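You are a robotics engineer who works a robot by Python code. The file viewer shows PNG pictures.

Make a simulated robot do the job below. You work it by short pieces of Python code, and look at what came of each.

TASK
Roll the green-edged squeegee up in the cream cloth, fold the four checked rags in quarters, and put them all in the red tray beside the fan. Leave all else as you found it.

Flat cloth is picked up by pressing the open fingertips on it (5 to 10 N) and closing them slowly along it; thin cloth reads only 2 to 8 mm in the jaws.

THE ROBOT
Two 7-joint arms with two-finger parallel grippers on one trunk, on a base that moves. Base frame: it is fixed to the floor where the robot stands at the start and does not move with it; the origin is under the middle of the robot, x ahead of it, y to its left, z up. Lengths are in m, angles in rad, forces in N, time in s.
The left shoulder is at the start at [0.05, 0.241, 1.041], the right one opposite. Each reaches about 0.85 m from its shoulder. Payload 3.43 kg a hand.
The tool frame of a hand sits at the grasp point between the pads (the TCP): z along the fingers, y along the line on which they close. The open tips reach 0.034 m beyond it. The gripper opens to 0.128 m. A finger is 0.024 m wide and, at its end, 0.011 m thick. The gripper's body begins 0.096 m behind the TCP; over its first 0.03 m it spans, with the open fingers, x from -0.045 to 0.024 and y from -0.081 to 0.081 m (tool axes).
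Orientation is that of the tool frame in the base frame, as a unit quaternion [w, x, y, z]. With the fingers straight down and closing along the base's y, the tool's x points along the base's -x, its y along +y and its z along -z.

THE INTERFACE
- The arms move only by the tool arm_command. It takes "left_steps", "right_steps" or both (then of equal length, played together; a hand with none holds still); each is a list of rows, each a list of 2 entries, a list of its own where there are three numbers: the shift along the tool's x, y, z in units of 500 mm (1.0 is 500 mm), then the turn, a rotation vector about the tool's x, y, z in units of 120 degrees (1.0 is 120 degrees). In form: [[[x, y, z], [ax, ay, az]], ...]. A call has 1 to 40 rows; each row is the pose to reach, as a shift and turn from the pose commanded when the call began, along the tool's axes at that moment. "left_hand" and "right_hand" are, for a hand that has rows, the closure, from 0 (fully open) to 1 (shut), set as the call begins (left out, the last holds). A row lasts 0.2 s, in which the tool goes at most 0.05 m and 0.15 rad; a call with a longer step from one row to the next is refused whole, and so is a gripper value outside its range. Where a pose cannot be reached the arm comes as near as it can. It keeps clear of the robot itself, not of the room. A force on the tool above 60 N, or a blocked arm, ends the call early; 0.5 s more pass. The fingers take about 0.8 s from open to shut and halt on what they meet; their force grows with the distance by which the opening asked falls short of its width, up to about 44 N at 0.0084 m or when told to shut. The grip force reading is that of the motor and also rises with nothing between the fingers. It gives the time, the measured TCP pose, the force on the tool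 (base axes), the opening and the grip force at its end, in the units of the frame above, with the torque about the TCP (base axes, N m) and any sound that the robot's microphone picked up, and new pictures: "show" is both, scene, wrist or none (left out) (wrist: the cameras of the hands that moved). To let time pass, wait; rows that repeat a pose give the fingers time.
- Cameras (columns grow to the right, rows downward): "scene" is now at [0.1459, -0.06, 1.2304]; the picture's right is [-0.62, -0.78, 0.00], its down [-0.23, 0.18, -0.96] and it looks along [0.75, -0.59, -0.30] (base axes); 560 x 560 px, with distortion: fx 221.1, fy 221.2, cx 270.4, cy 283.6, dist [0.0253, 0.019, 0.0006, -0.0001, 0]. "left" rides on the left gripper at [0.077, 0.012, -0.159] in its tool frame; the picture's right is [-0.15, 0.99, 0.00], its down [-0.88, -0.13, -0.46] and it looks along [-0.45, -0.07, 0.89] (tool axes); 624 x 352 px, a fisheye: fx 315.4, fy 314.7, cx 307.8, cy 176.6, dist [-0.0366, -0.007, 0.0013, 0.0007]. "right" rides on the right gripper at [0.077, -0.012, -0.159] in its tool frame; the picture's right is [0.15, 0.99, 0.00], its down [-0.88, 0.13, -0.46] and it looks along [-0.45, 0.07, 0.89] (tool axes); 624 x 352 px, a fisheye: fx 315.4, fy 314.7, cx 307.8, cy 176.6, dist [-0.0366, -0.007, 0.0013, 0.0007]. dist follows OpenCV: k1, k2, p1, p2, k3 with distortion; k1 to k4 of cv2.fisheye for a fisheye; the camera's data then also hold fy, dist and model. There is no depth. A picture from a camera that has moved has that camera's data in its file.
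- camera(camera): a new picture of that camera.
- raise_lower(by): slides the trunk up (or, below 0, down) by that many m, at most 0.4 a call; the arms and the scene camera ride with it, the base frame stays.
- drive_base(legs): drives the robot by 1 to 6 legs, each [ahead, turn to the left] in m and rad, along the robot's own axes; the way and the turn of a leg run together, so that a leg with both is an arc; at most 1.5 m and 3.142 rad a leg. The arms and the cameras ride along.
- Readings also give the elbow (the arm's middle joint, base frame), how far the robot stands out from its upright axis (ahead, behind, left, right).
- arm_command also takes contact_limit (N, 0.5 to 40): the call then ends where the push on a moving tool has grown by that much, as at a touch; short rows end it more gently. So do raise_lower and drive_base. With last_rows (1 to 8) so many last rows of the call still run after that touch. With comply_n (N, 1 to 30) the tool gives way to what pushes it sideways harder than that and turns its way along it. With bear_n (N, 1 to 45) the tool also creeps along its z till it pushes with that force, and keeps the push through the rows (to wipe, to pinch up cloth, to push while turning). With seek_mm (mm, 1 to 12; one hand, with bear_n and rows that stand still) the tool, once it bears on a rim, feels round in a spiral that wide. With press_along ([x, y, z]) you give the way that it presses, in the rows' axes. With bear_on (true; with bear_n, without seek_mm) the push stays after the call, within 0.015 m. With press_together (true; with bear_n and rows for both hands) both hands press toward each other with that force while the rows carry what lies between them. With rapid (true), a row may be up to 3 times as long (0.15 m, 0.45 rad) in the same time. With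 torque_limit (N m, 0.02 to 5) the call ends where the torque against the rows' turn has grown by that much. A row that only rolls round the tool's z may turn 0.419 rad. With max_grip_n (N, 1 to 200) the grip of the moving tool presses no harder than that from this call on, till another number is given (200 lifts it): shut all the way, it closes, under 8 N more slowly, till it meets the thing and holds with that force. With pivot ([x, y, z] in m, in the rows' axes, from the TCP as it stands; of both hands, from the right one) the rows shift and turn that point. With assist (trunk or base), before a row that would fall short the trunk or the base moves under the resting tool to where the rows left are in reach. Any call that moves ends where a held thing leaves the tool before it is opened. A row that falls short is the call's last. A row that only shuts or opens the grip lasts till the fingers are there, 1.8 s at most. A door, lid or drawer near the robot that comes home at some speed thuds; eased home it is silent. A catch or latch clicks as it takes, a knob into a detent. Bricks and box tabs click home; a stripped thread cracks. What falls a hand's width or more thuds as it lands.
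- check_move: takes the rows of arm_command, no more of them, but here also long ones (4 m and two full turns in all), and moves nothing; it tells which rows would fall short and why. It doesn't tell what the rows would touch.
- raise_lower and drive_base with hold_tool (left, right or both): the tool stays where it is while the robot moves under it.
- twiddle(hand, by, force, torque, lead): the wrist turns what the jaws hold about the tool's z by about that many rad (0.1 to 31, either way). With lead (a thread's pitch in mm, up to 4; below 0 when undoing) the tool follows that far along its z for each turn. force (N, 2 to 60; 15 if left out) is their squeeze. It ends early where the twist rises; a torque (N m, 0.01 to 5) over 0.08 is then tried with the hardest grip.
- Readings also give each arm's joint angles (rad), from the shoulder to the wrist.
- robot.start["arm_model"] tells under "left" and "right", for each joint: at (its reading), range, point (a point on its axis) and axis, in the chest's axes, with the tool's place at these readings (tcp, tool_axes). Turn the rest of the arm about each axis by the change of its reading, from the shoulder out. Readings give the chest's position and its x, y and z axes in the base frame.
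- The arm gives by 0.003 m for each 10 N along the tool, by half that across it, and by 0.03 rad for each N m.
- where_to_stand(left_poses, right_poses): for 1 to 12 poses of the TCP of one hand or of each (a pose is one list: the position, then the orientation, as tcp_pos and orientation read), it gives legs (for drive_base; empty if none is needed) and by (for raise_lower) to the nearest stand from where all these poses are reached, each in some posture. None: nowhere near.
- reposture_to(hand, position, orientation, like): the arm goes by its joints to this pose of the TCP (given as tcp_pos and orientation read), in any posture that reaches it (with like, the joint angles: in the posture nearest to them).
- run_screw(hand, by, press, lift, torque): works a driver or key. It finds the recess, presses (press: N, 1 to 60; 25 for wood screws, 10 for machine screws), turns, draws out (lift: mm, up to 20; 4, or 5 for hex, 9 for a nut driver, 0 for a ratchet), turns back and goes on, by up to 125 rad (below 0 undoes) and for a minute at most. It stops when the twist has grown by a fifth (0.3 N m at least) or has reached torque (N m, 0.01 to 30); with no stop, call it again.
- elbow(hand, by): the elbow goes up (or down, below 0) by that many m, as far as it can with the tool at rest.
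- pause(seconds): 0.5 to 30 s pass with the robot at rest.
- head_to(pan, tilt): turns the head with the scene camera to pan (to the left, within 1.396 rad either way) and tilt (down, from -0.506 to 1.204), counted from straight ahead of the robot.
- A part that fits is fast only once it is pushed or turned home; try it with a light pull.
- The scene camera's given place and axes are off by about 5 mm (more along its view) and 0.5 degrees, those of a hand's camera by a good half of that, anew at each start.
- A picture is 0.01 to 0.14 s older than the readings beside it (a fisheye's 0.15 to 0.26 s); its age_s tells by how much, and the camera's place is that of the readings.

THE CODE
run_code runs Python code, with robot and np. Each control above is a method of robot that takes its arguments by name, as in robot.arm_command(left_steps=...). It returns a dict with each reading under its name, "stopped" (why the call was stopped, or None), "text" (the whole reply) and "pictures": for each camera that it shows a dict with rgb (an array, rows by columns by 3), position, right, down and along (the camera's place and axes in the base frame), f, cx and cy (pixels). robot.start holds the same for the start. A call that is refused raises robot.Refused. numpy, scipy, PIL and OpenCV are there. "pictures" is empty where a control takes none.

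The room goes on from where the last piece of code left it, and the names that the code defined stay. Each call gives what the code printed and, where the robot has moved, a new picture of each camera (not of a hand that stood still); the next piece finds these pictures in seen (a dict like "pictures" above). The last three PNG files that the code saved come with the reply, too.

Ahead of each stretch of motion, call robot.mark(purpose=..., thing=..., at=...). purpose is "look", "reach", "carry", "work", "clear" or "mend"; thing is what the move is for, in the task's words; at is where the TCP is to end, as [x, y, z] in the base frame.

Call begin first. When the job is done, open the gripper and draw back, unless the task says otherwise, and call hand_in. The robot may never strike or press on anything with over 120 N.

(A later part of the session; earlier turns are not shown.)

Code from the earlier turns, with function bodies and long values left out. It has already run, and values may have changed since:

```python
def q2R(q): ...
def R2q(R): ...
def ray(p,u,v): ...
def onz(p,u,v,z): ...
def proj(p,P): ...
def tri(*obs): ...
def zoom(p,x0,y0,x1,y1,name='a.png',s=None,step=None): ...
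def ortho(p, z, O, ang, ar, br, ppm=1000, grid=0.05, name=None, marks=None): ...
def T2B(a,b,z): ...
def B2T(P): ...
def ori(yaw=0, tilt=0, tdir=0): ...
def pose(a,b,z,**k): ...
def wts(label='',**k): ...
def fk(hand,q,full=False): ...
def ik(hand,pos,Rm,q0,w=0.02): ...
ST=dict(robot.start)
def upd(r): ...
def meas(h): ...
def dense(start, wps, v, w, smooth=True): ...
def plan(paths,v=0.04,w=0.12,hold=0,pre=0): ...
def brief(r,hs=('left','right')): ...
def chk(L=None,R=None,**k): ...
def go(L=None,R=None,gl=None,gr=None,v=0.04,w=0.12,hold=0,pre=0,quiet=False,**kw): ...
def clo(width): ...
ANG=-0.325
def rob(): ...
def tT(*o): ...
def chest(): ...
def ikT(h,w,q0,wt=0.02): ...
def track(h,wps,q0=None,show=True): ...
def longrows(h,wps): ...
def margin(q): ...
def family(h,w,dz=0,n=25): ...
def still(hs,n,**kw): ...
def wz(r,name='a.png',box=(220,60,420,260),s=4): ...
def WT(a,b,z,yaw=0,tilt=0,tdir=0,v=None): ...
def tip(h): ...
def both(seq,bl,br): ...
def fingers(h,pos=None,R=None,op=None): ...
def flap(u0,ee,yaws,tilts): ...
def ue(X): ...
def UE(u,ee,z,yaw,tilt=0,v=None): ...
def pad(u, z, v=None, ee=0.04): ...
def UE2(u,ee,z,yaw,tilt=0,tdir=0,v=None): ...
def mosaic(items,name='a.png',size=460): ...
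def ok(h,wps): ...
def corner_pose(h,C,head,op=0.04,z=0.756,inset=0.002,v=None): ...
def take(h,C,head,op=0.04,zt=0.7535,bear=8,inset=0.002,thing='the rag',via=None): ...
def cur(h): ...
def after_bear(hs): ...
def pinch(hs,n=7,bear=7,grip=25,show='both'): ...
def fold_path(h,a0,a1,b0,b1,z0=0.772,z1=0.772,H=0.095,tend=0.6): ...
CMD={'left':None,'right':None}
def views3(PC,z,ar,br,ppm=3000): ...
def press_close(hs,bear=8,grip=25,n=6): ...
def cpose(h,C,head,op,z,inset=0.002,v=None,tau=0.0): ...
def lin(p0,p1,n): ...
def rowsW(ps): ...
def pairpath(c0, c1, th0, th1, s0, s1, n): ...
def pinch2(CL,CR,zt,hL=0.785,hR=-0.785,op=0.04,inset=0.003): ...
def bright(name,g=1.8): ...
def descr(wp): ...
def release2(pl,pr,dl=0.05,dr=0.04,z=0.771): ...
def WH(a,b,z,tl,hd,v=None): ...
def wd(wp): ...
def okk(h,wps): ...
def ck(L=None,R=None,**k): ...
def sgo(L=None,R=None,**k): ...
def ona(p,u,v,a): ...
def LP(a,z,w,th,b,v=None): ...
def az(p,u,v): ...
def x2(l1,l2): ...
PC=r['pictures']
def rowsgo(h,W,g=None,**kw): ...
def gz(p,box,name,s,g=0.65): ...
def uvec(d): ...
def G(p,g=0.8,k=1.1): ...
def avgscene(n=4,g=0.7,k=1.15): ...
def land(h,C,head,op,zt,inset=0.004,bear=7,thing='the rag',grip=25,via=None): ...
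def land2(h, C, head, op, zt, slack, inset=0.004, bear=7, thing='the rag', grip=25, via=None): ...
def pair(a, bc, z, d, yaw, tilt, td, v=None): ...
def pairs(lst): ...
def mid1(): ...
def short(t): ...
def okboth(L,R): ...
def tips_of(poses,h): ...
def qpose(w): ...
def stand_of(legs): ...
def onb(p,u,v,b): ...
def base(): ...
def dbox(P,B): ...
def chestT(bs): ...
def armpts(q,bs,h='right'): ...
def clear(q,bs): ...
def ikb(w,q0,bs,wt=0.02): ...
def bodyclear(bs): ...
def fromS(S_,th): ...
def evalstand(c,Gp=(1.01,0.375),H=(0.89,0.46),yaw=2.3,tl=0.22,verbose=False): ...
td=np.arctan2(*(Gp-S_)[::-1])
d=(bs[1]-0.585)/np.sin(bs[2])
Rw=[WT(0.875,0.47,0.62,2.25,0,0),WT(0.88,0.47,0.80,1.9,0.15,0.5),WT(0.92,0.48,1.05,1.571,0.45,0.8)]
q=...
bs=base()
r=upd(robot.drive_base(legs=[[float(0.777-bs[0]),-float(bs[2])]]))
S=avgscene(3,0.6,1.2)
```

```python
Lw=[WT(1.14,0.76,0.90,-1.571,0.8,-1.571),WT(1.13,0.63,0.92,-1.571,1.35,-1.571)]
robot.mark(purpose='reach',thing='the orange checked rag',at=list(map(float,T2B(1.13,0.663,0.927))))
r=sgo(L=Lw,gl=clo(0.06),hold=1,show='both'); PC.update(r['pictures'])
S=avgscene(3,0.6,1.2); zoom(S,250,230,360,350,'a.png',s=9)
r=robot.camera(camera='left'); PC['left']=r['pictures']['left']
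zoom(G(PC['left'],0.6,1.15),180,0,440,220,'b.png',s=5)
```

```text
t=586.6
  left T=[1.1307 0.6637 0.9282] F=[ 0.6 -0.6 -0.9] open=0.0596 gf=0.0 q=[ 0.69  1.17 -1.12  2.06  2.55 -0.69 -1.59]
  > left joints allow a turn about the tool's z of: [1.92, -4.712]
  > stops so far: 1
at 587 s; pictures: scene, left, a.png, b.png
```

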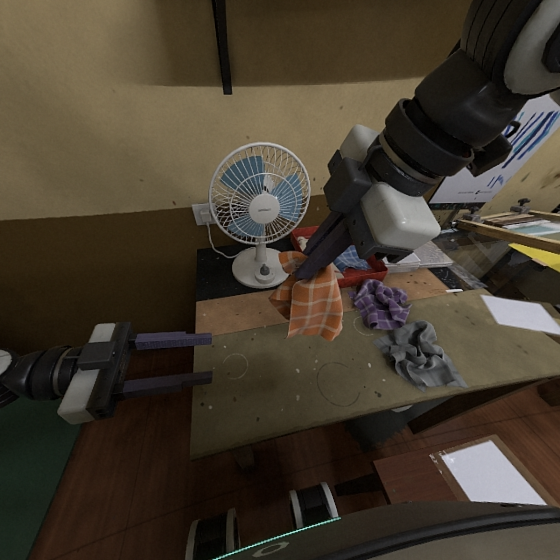

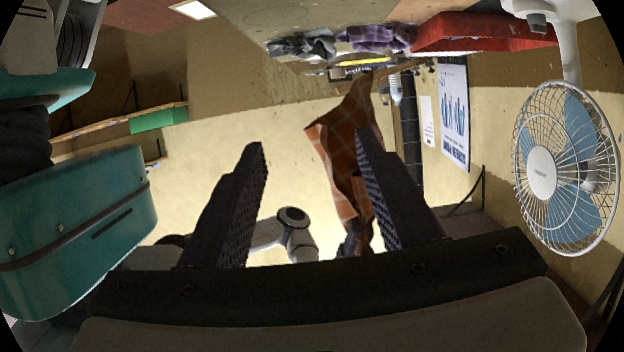

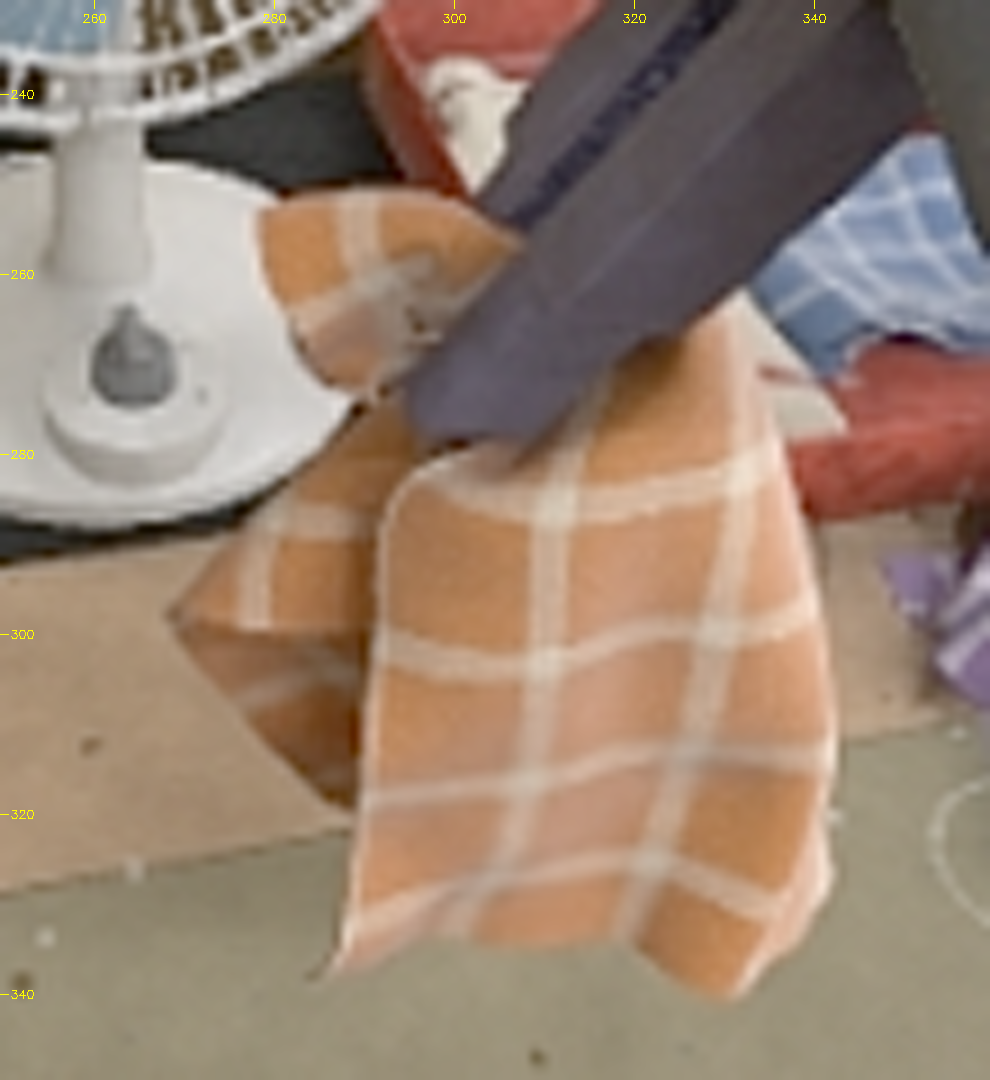

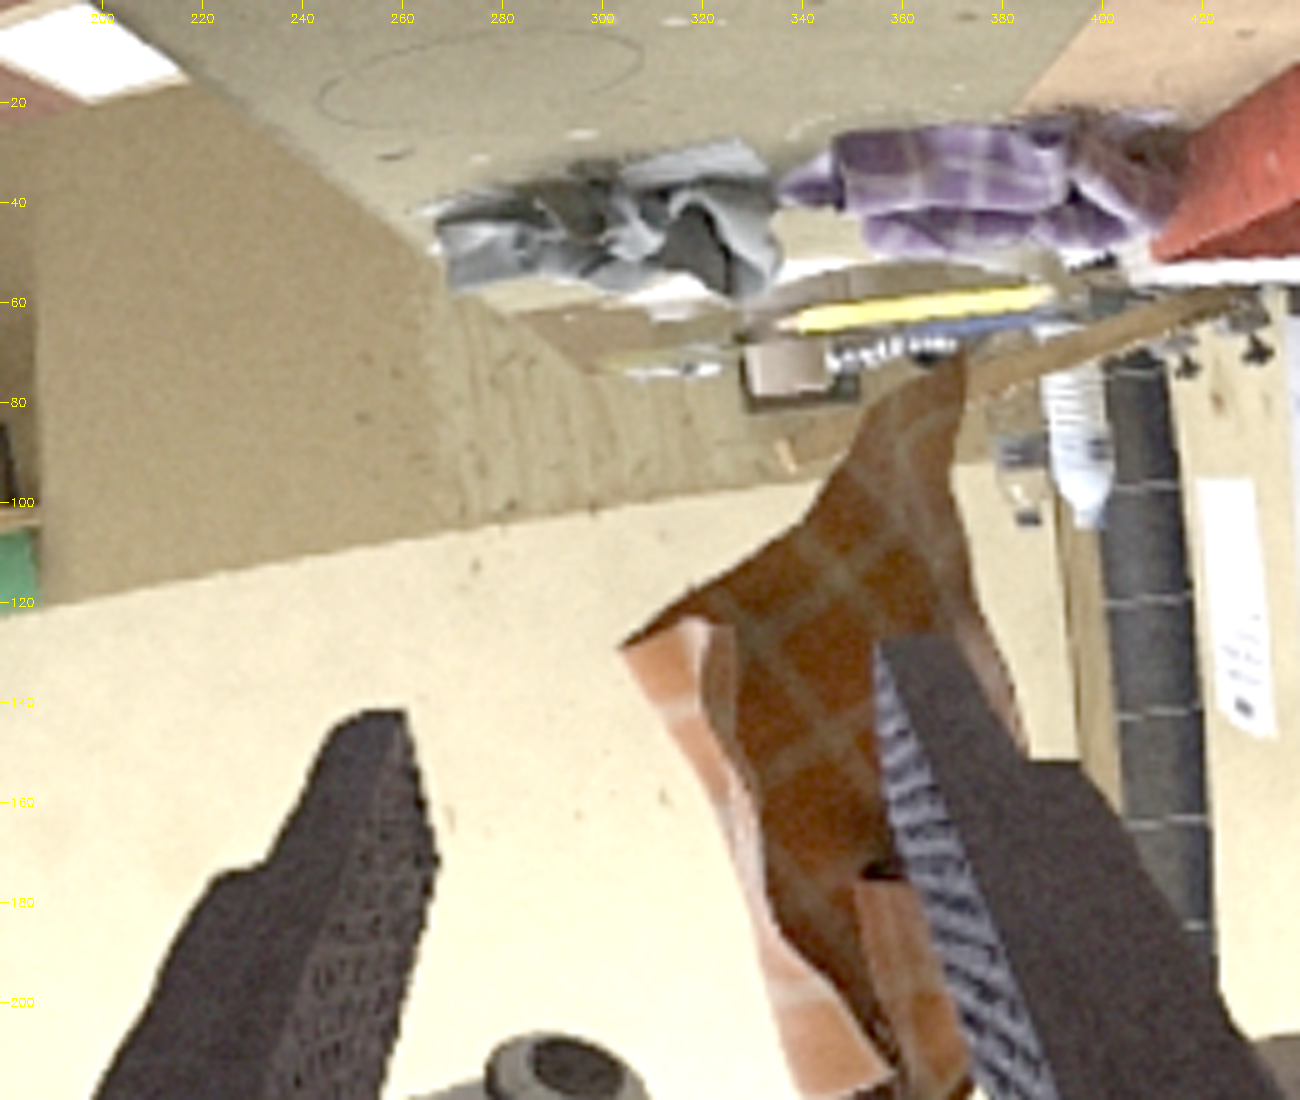

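```python
s=PC['scene']; l=PC['left']
print('corner',tT((s,286,339),(l,319,123)), tT((s,286,339),(l,320,141)))
print('ripple',tT((s,331,340),(l,303,129)))
for su in [(288.5,333),(290,318.5),(291.5,302),(293,284)]:
    print(su,[tT((s,*su),(l,*lu)) for lu in [(320,141),(326,155),(331,172),(335,187),(346,201)]])
print('2nd',tT((s,268,298),(l,351,176)),tT((s,268,298),(l,385,150)))
```

```text
corner (array([1.1379, 0.4956, 0.9145]), [0.0021, 0.0021]) (array([1.1329, 0.4989, 0.9318]), [0.0061, 0.0061])
ripple (array([1.1142, 0.4172, 0.9257]), [0.0032, 0.0032])
(288.5, 333) [(array([1.1369, 0.492 , 0.9349]), [0.0015, 0.0015]), (array([1.1362, 0.4948, 0.9478]), [0.0074, 0.0074]), (array([1.1339, 0.4987, 0.9636]), [0.0134, 0.0134]), (array([1.1316, 0.5024, 0.9774]), [0.0185, 0.0185]), (array([1.1343, 0.5067, 0.9891]), [0.027, 0.027])]
(290, 318.5) [(array([1.1472, 0.4836, 0.9429]), [0.0109, 0.0109]), (array([1.1463, 0.4862, 0.9557]), [0.0045, 0.0045]), (array([1.1438, 0.49  , 0.9714]), [0.0022, 0.0022]), (array([1.1413, 0.4937, 0.9852]), [0.0079, 0.0079]), (array([1.144 , 0.4979, 0.9968]), [0.0169, 0.0169])]
(291.5, 302) [(array([1.1581, 0.4747, 0.9535]), [0.0253, 0.0253]), (array([1.1573, 0.4769, 0.9662]), [0.0183, 0.0183]), (array([1.1545, 0.4806, 0.9817]), [0.0109, 0.0109]), (array([1.1518, 0.4843, 0.9954]), [0.0046, 0.0046]), (array([1.1547, 0.4881, 1.0069]), [0.005, 0.005])]
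(293, 284) [(array([1.1687, 0.4661, 0.9669]), [0.0412, 0.0412]), (array([1.1679, 0.4677, 0.9793]), [0.0336, 0.0336]), (array([1.1651, 0.471 , 0.9945]), [0.0254, 0.0254]), (array([1.1622, 0.4745, 1.008 ]), [0.0184, 0.0184]), (array([1.1656, 0.4778, 1.0194]), [0.0082, 0.0082])]
2nd (array([1.174 , 0.5181, 0.9798]), [0.0108, 0.0108]) (array([1.2071, 0.5145, 0.9524]), [0.0028, 0.0028])
at 587 s; pictures: none, as the robot has not moved
```

```python
robot.mark(purpose='reach',thing='the orange checked rag',at=list(map(float,T2B(1.135,0.50,0.93))))
Lw=[WT(1.135,0.53,0.928,-1.571,1.5,-1.571,v=0.035),WT(1.135,0.466,0.929,-1.571,1.53,-1.571,v=0.02)]
r=sgo(L=Lw,gl=clo(0.044),hold=1,show='both'); PC.update(r['pictures'])
print(tip('left'))
S=avgscene(3,0.6,1.2); zoom(S,240,260,360,370,'a.png',s=9)
r=robot.camera(camera='left'); PC['left']=r['pictures']['left']
zoom(G(PC['left'],0.6,1.15),200,40,440,260,'b.png',s=5)
```

```text
t=589.1
  left T=[1.1355 0.4999 0.9306] F=[ 2.5 -1.2  0.1] open=0.0436 gf=0.0 q=[ 0.69  0.66 -1.22  1.93  2.34 -0.42 -1.48]
  > left joints allow a turn about the tool's z of: [1.745, -4.887]
  > stops so far: 1
[1.1356 0.4659 0.9292]
at 589 s; pictures: scene, left, a.png, b.png
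```

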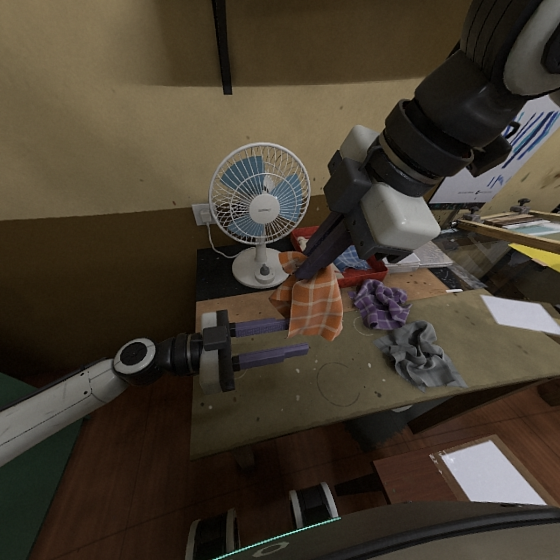

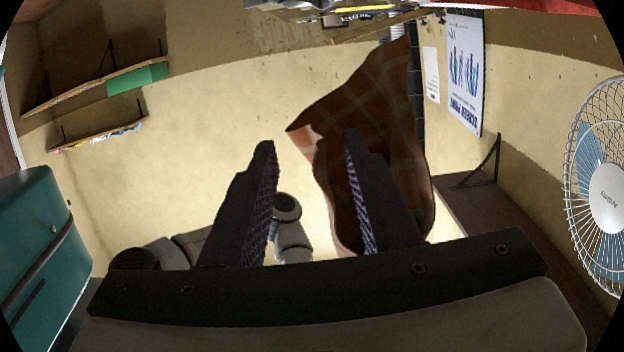

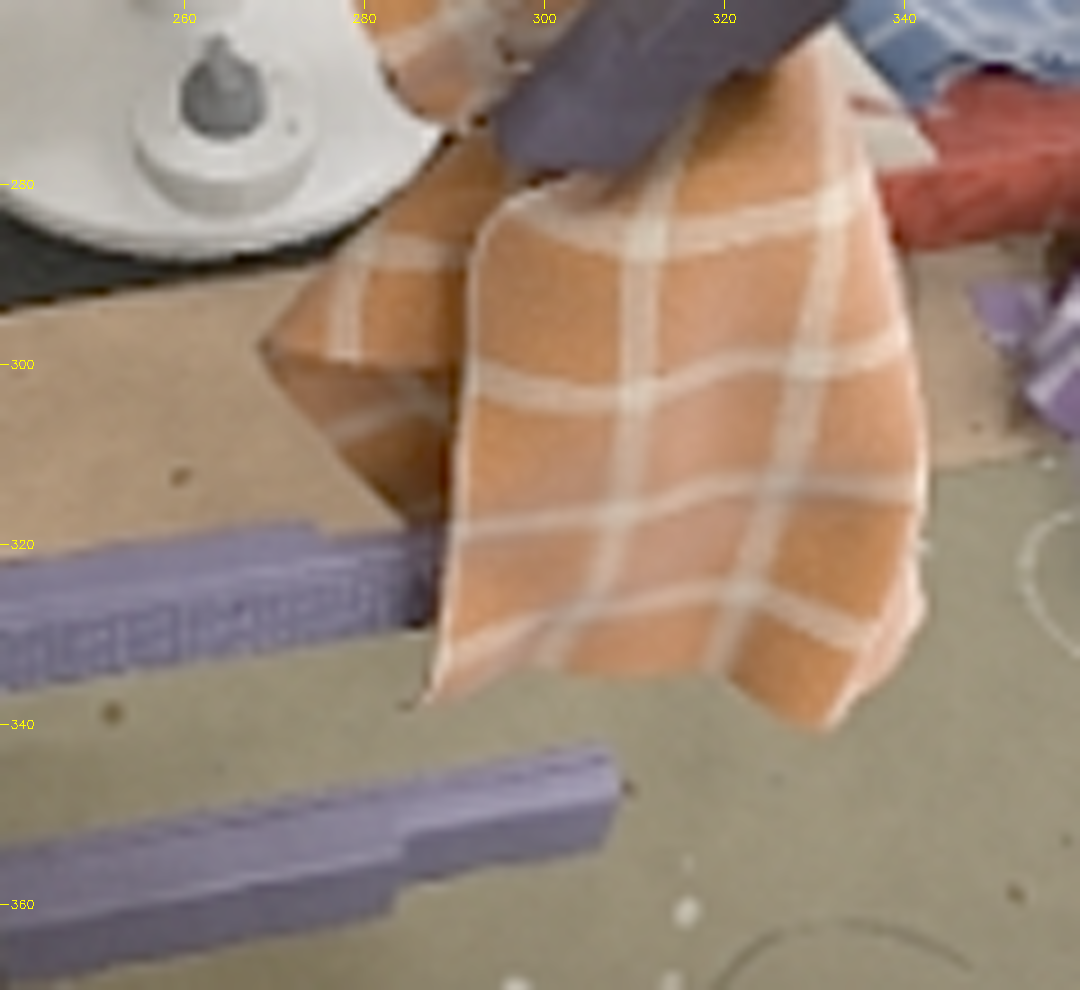

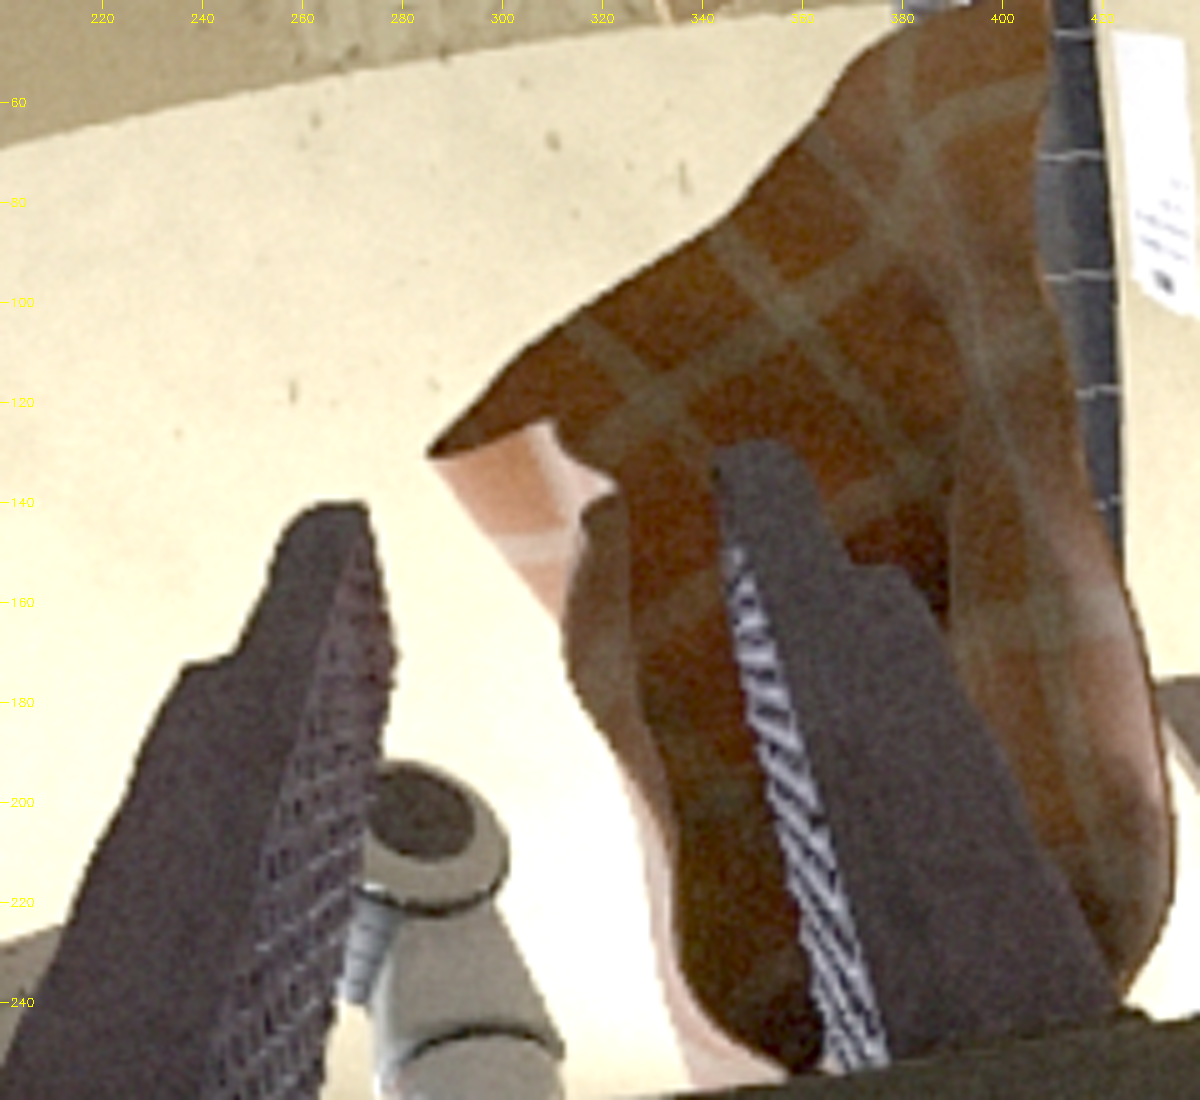

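```python
robot.mark(purpose='work',thing='the orange checked rag',at=list(map(float,T2B(1.137,0.50,0.927))))
r=sgo(L=[WT(1.137,0.466,0.926,-1.571,1.53,-1.571,v=0.002)],gl=1.0,max_grip_n=25,hold=3,show='both'); PC.update(r['pictures'])
S=avgscene(2,0.6,1.2); zoom(S,240,260,360,370,'a.png',s=9)
r=robot.camera(camera='left'); PC['left']=r['pictures']['left']
zoom(G(PC['left'],0.6,1.15),200,40,440,260,'b.png',s=5)
```

```text
t=590.5
  left T=[1.1377 0.5001 0.9275] F=[ 1.2 -1.3 -0.5] open=0.0134 gf=0.1 q=[ 0.7   0.66 -1.23  1.92  2.37 -0.43 -1.52]
  > left joints allow a turn about the tool's z of: [1.745, -4.887]
  > stops so far: 1
at 591 s; pictures: scene, left, a.png, b.png
```

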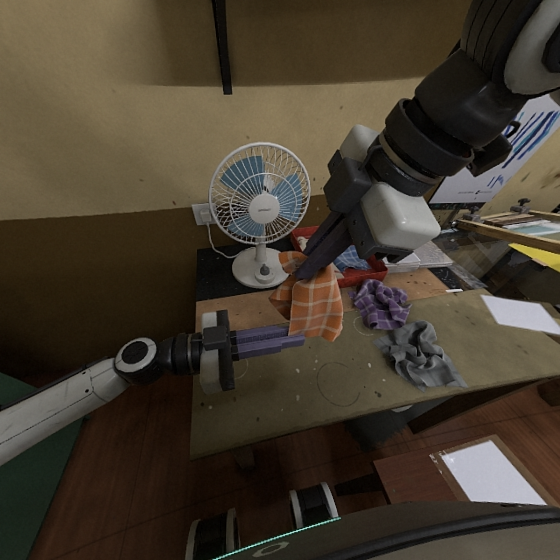

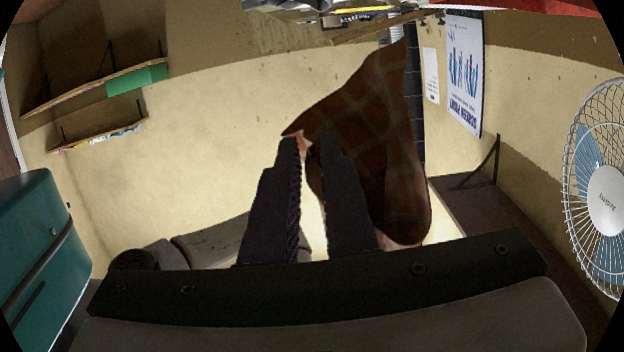

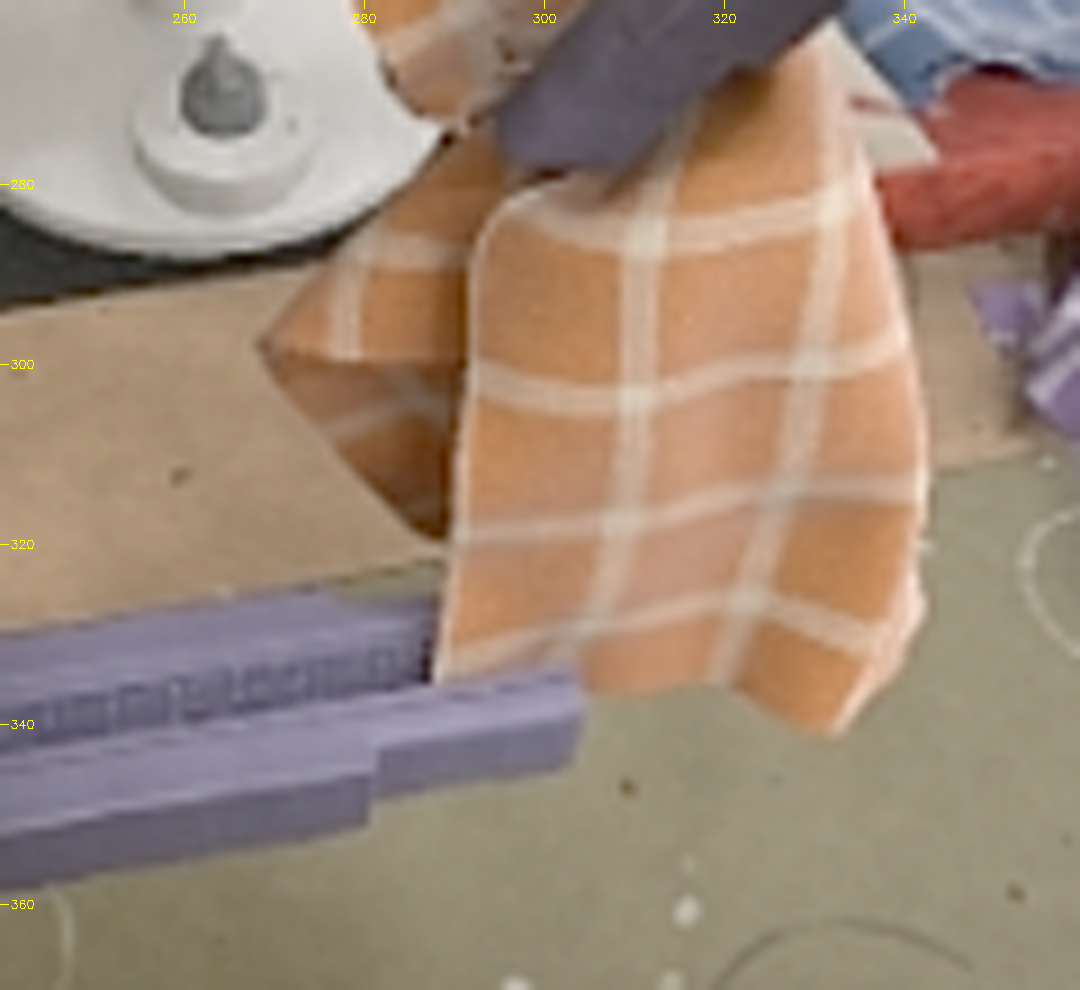

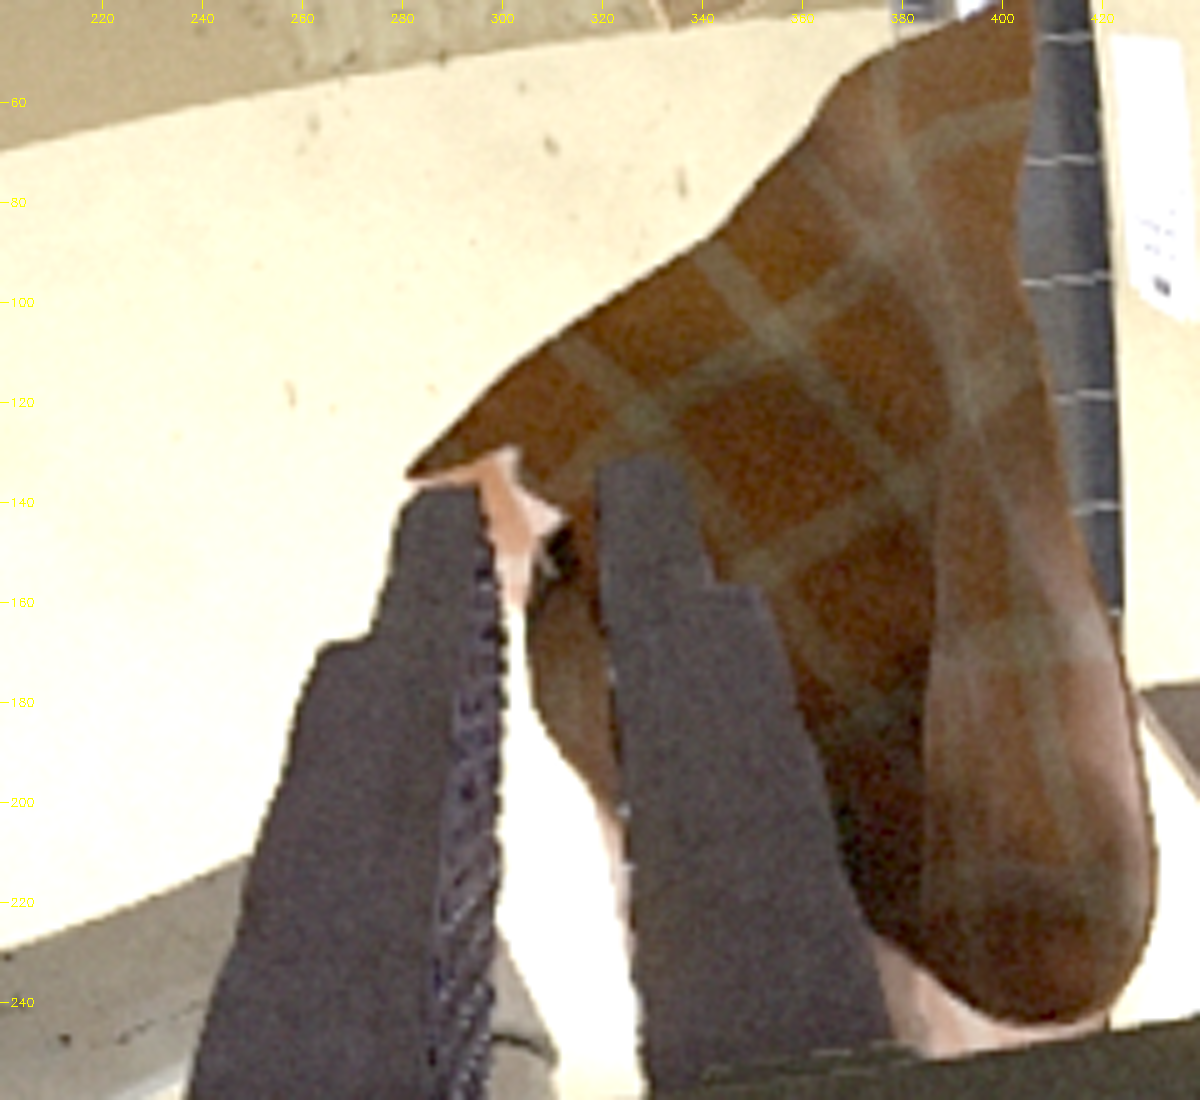

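```python
r=still(['left'],4,left_hand=1.0,max_grip_n=25,show='both'); PC.update(r['pictures'])
r=robot.camera(camera='left'); PC['left']=r['pictures']['left']
zoom(G(PC['left'],0.6,1.15),200,40,440,260,'b.png',s=5)
```

```text
t=591.7
  left T=[1.1378 0.5    0.9274] F=[ 1.1 -1.3 -0.4] open=0.0020 gf=26.9 q=[ 0.7   0.66 -1.23  1.92  2.37 -0.43 -1.52]
  > left joints allow a turn about the tool's z of: [1.745, -4.887]
  > stops so far: 1
at 592 s; pictures: scene, left, b.png
```

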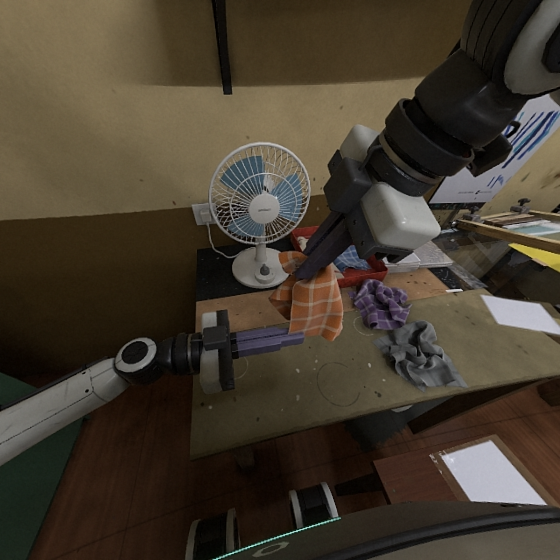

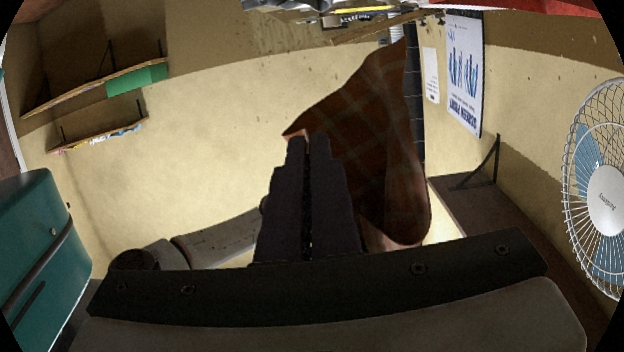

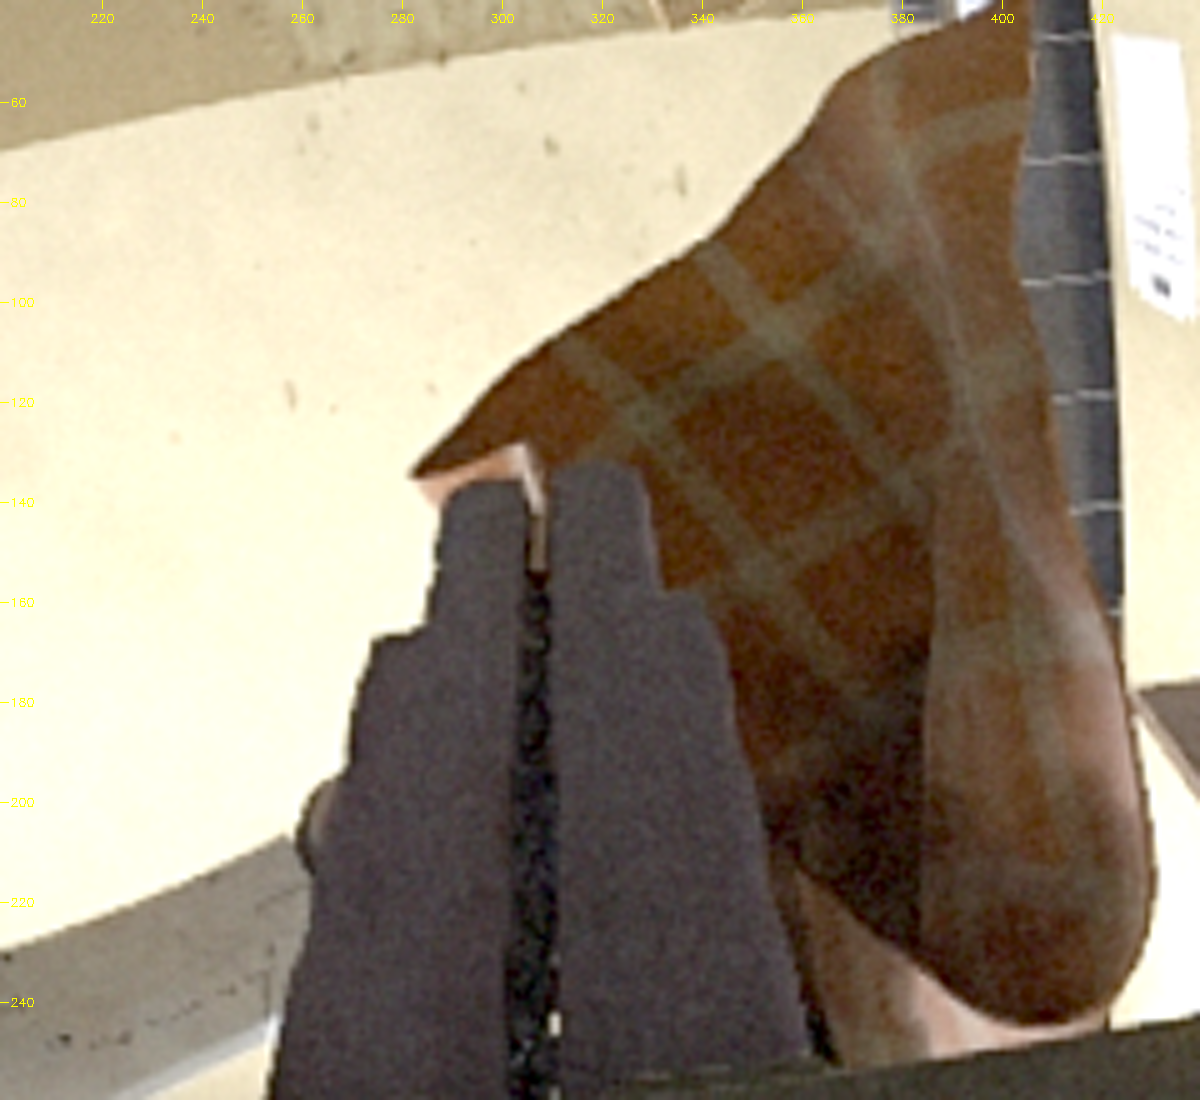

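```python
Lw=[WT(1.15,0.535,0.97,-1.571,1.15,-1.571),WT(1.165,0.575,1.06,-1.571,0.65,-1.571)]
robot.mark(purpose='work',thing='the orange checked rag',at=list(map(float,T2B(1.165,0.595,1.09))))
r=sgo(L=Lw,v=0.03,hold=1,show='both'); PC.update(r['pictures'])
S=avgscene(2,0.6,1.2); zoom(S,170,210,370,380,'a.png',s=6)
for c in('right','left'): PC[c]=robot.camera(camera=c)['pictures'][c]
zoom(G(PC['left'],0.6,1.15),180,0,460,240,'b.png',s=4)
```

```text
t=593.9
  left T=[1.1644 0.5951 1.087 ] F=[ 0.2 -3.9 -0.7] open=0.0020 gf=26.3 q=[ 2.02  0.72 -1.67  1.97  2.18 -1.02 -0.37]
  > left joints allow a turn about the tool's z of: [2.793, -3.84]
  > stops so far: 1
at 596 s; pictures: scene, left, a.png, b.png
```

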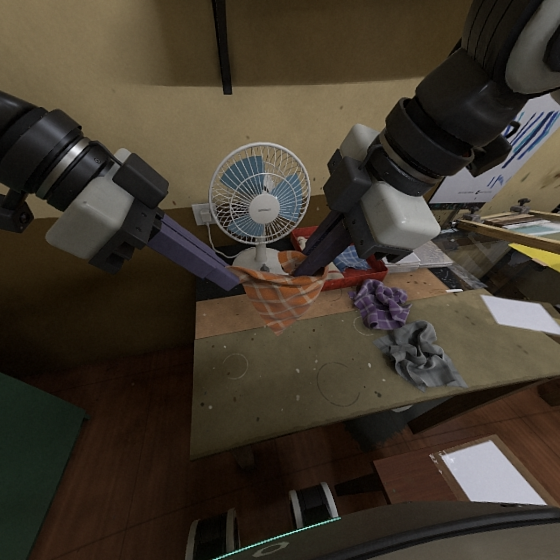

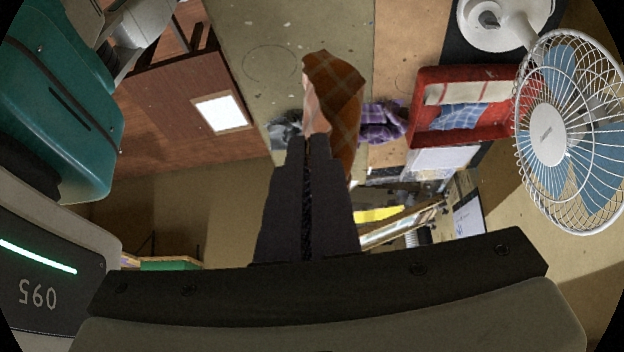

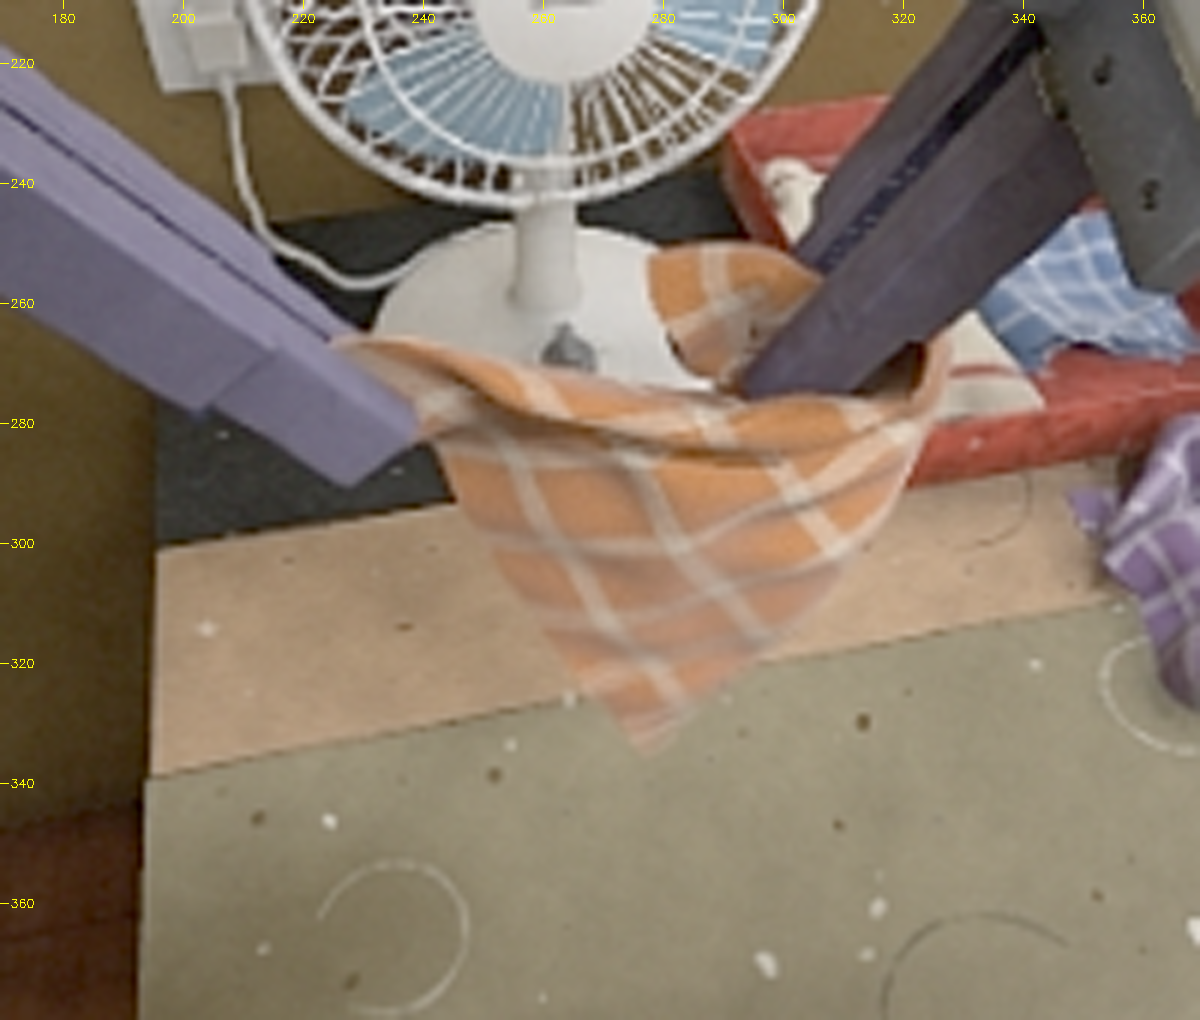

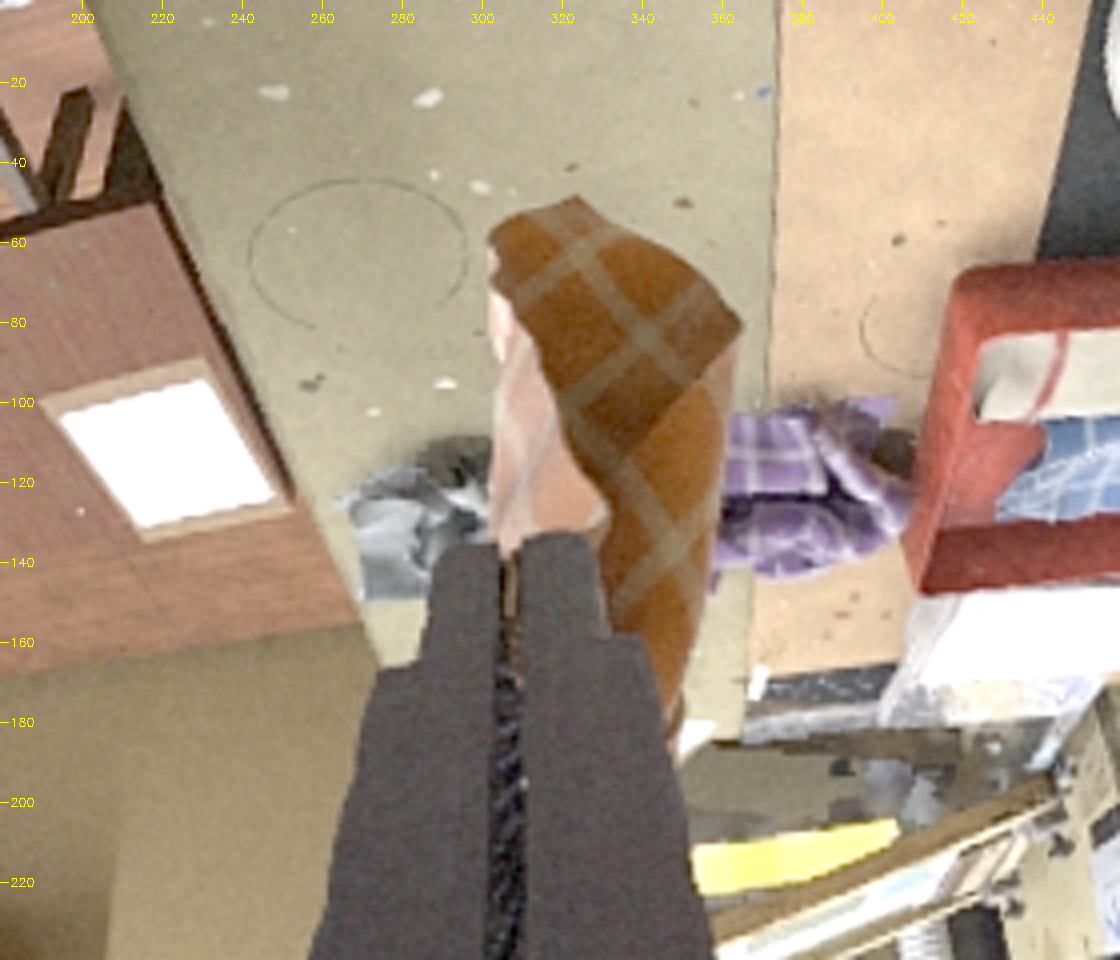

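```python
Rw=[WT(1.168,0.455,1.065,1.571,0.5,0.9,v=0.015),WT(1.17,0.39,1.03,1.571,0.8,1.3,v=0.035),WT(1.17,0.39,0.92,1.571,1.3,1.571,v=0.035)]
Lw=[WT(1.165,0.577,1.065,-1.571,0.62,-1.571,v=0.015),WT(1.165,0.58,1.085,-1.571,0.5,-1.571,v=0.035),WT(1.165,0.58,1.09,-1.571,0.4,-1.571,v=0.035)]
robot.mark(purpose='reach',thing='the orange checked rag',at=list(map(float,T2B(1.17,0.357,0.93))))
r=sgo(Lw,Rw,gr=clo(0.05),pre=3,hold=5,show='both'); PC.update(r['pictures'])
```

```text
t=600.0
  left T=[1.1648 0.5936 1.1215] F=[ 0.7  0.9 -1.1] open=0.0020 gf=25.9 q=[ 2.16  0.53 -1.65  1.8   2.23 -1.29 -0.3 ]
  right T=[1.1698 0.3549 0.9287] F=[-1.6  1.1 -1.6] open=0.0497 gf=0.1 q=[ 0.91  1.34 -1.28  1.7   2.78 -1.15 -1.81]
  > left joints allow a turn about the tool's z of: [2.793, -3.665]
  > right joints allow a turn about the tool's z of: [4.887, -1.222]
  > stops so far: 1
at 601 s; pictures: scene, right, left
```

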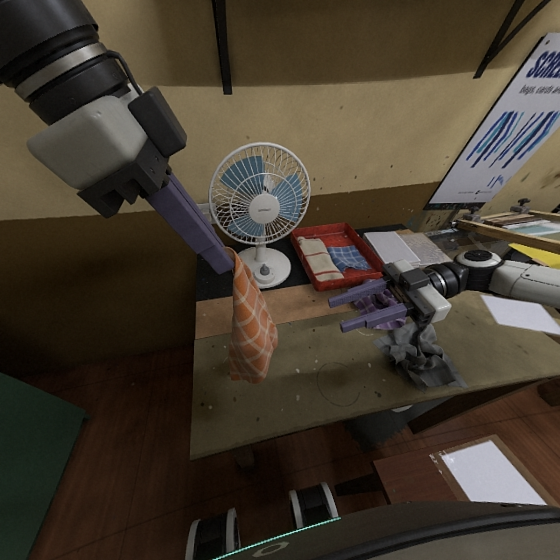

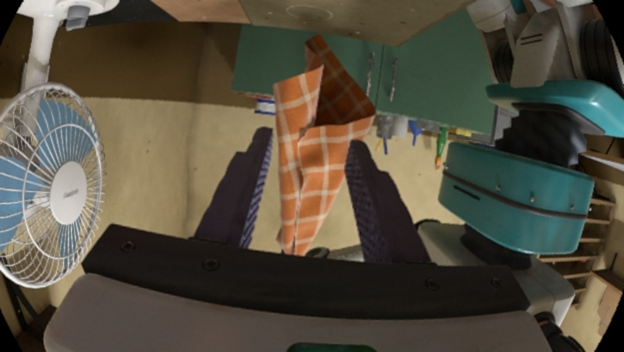

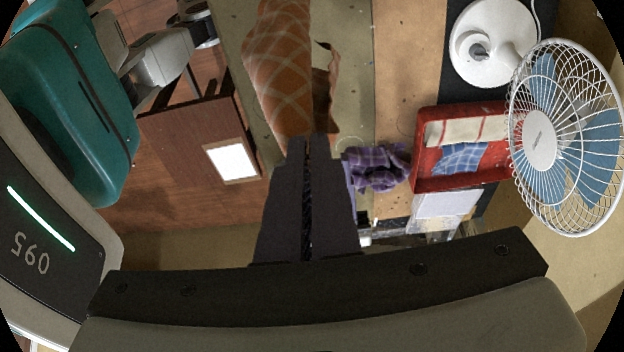

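```python
S=avgscene(3,0.6,1.2); zoom(S,190,220,330,390,'a.png',s=7)
for c in('right','left'): PC[c]=robot.camera(camera=c)['pictures'][c]
zoom(G(PC['right'],0.6,1.15),200,20,420,270,'b.png',s=4)
zoom(G(PC['left'],0.6,1.15),220,0,420,200,'c.png',s=5)
```

```text
at 605 s; pictures: a.png, b.png, c.png
```

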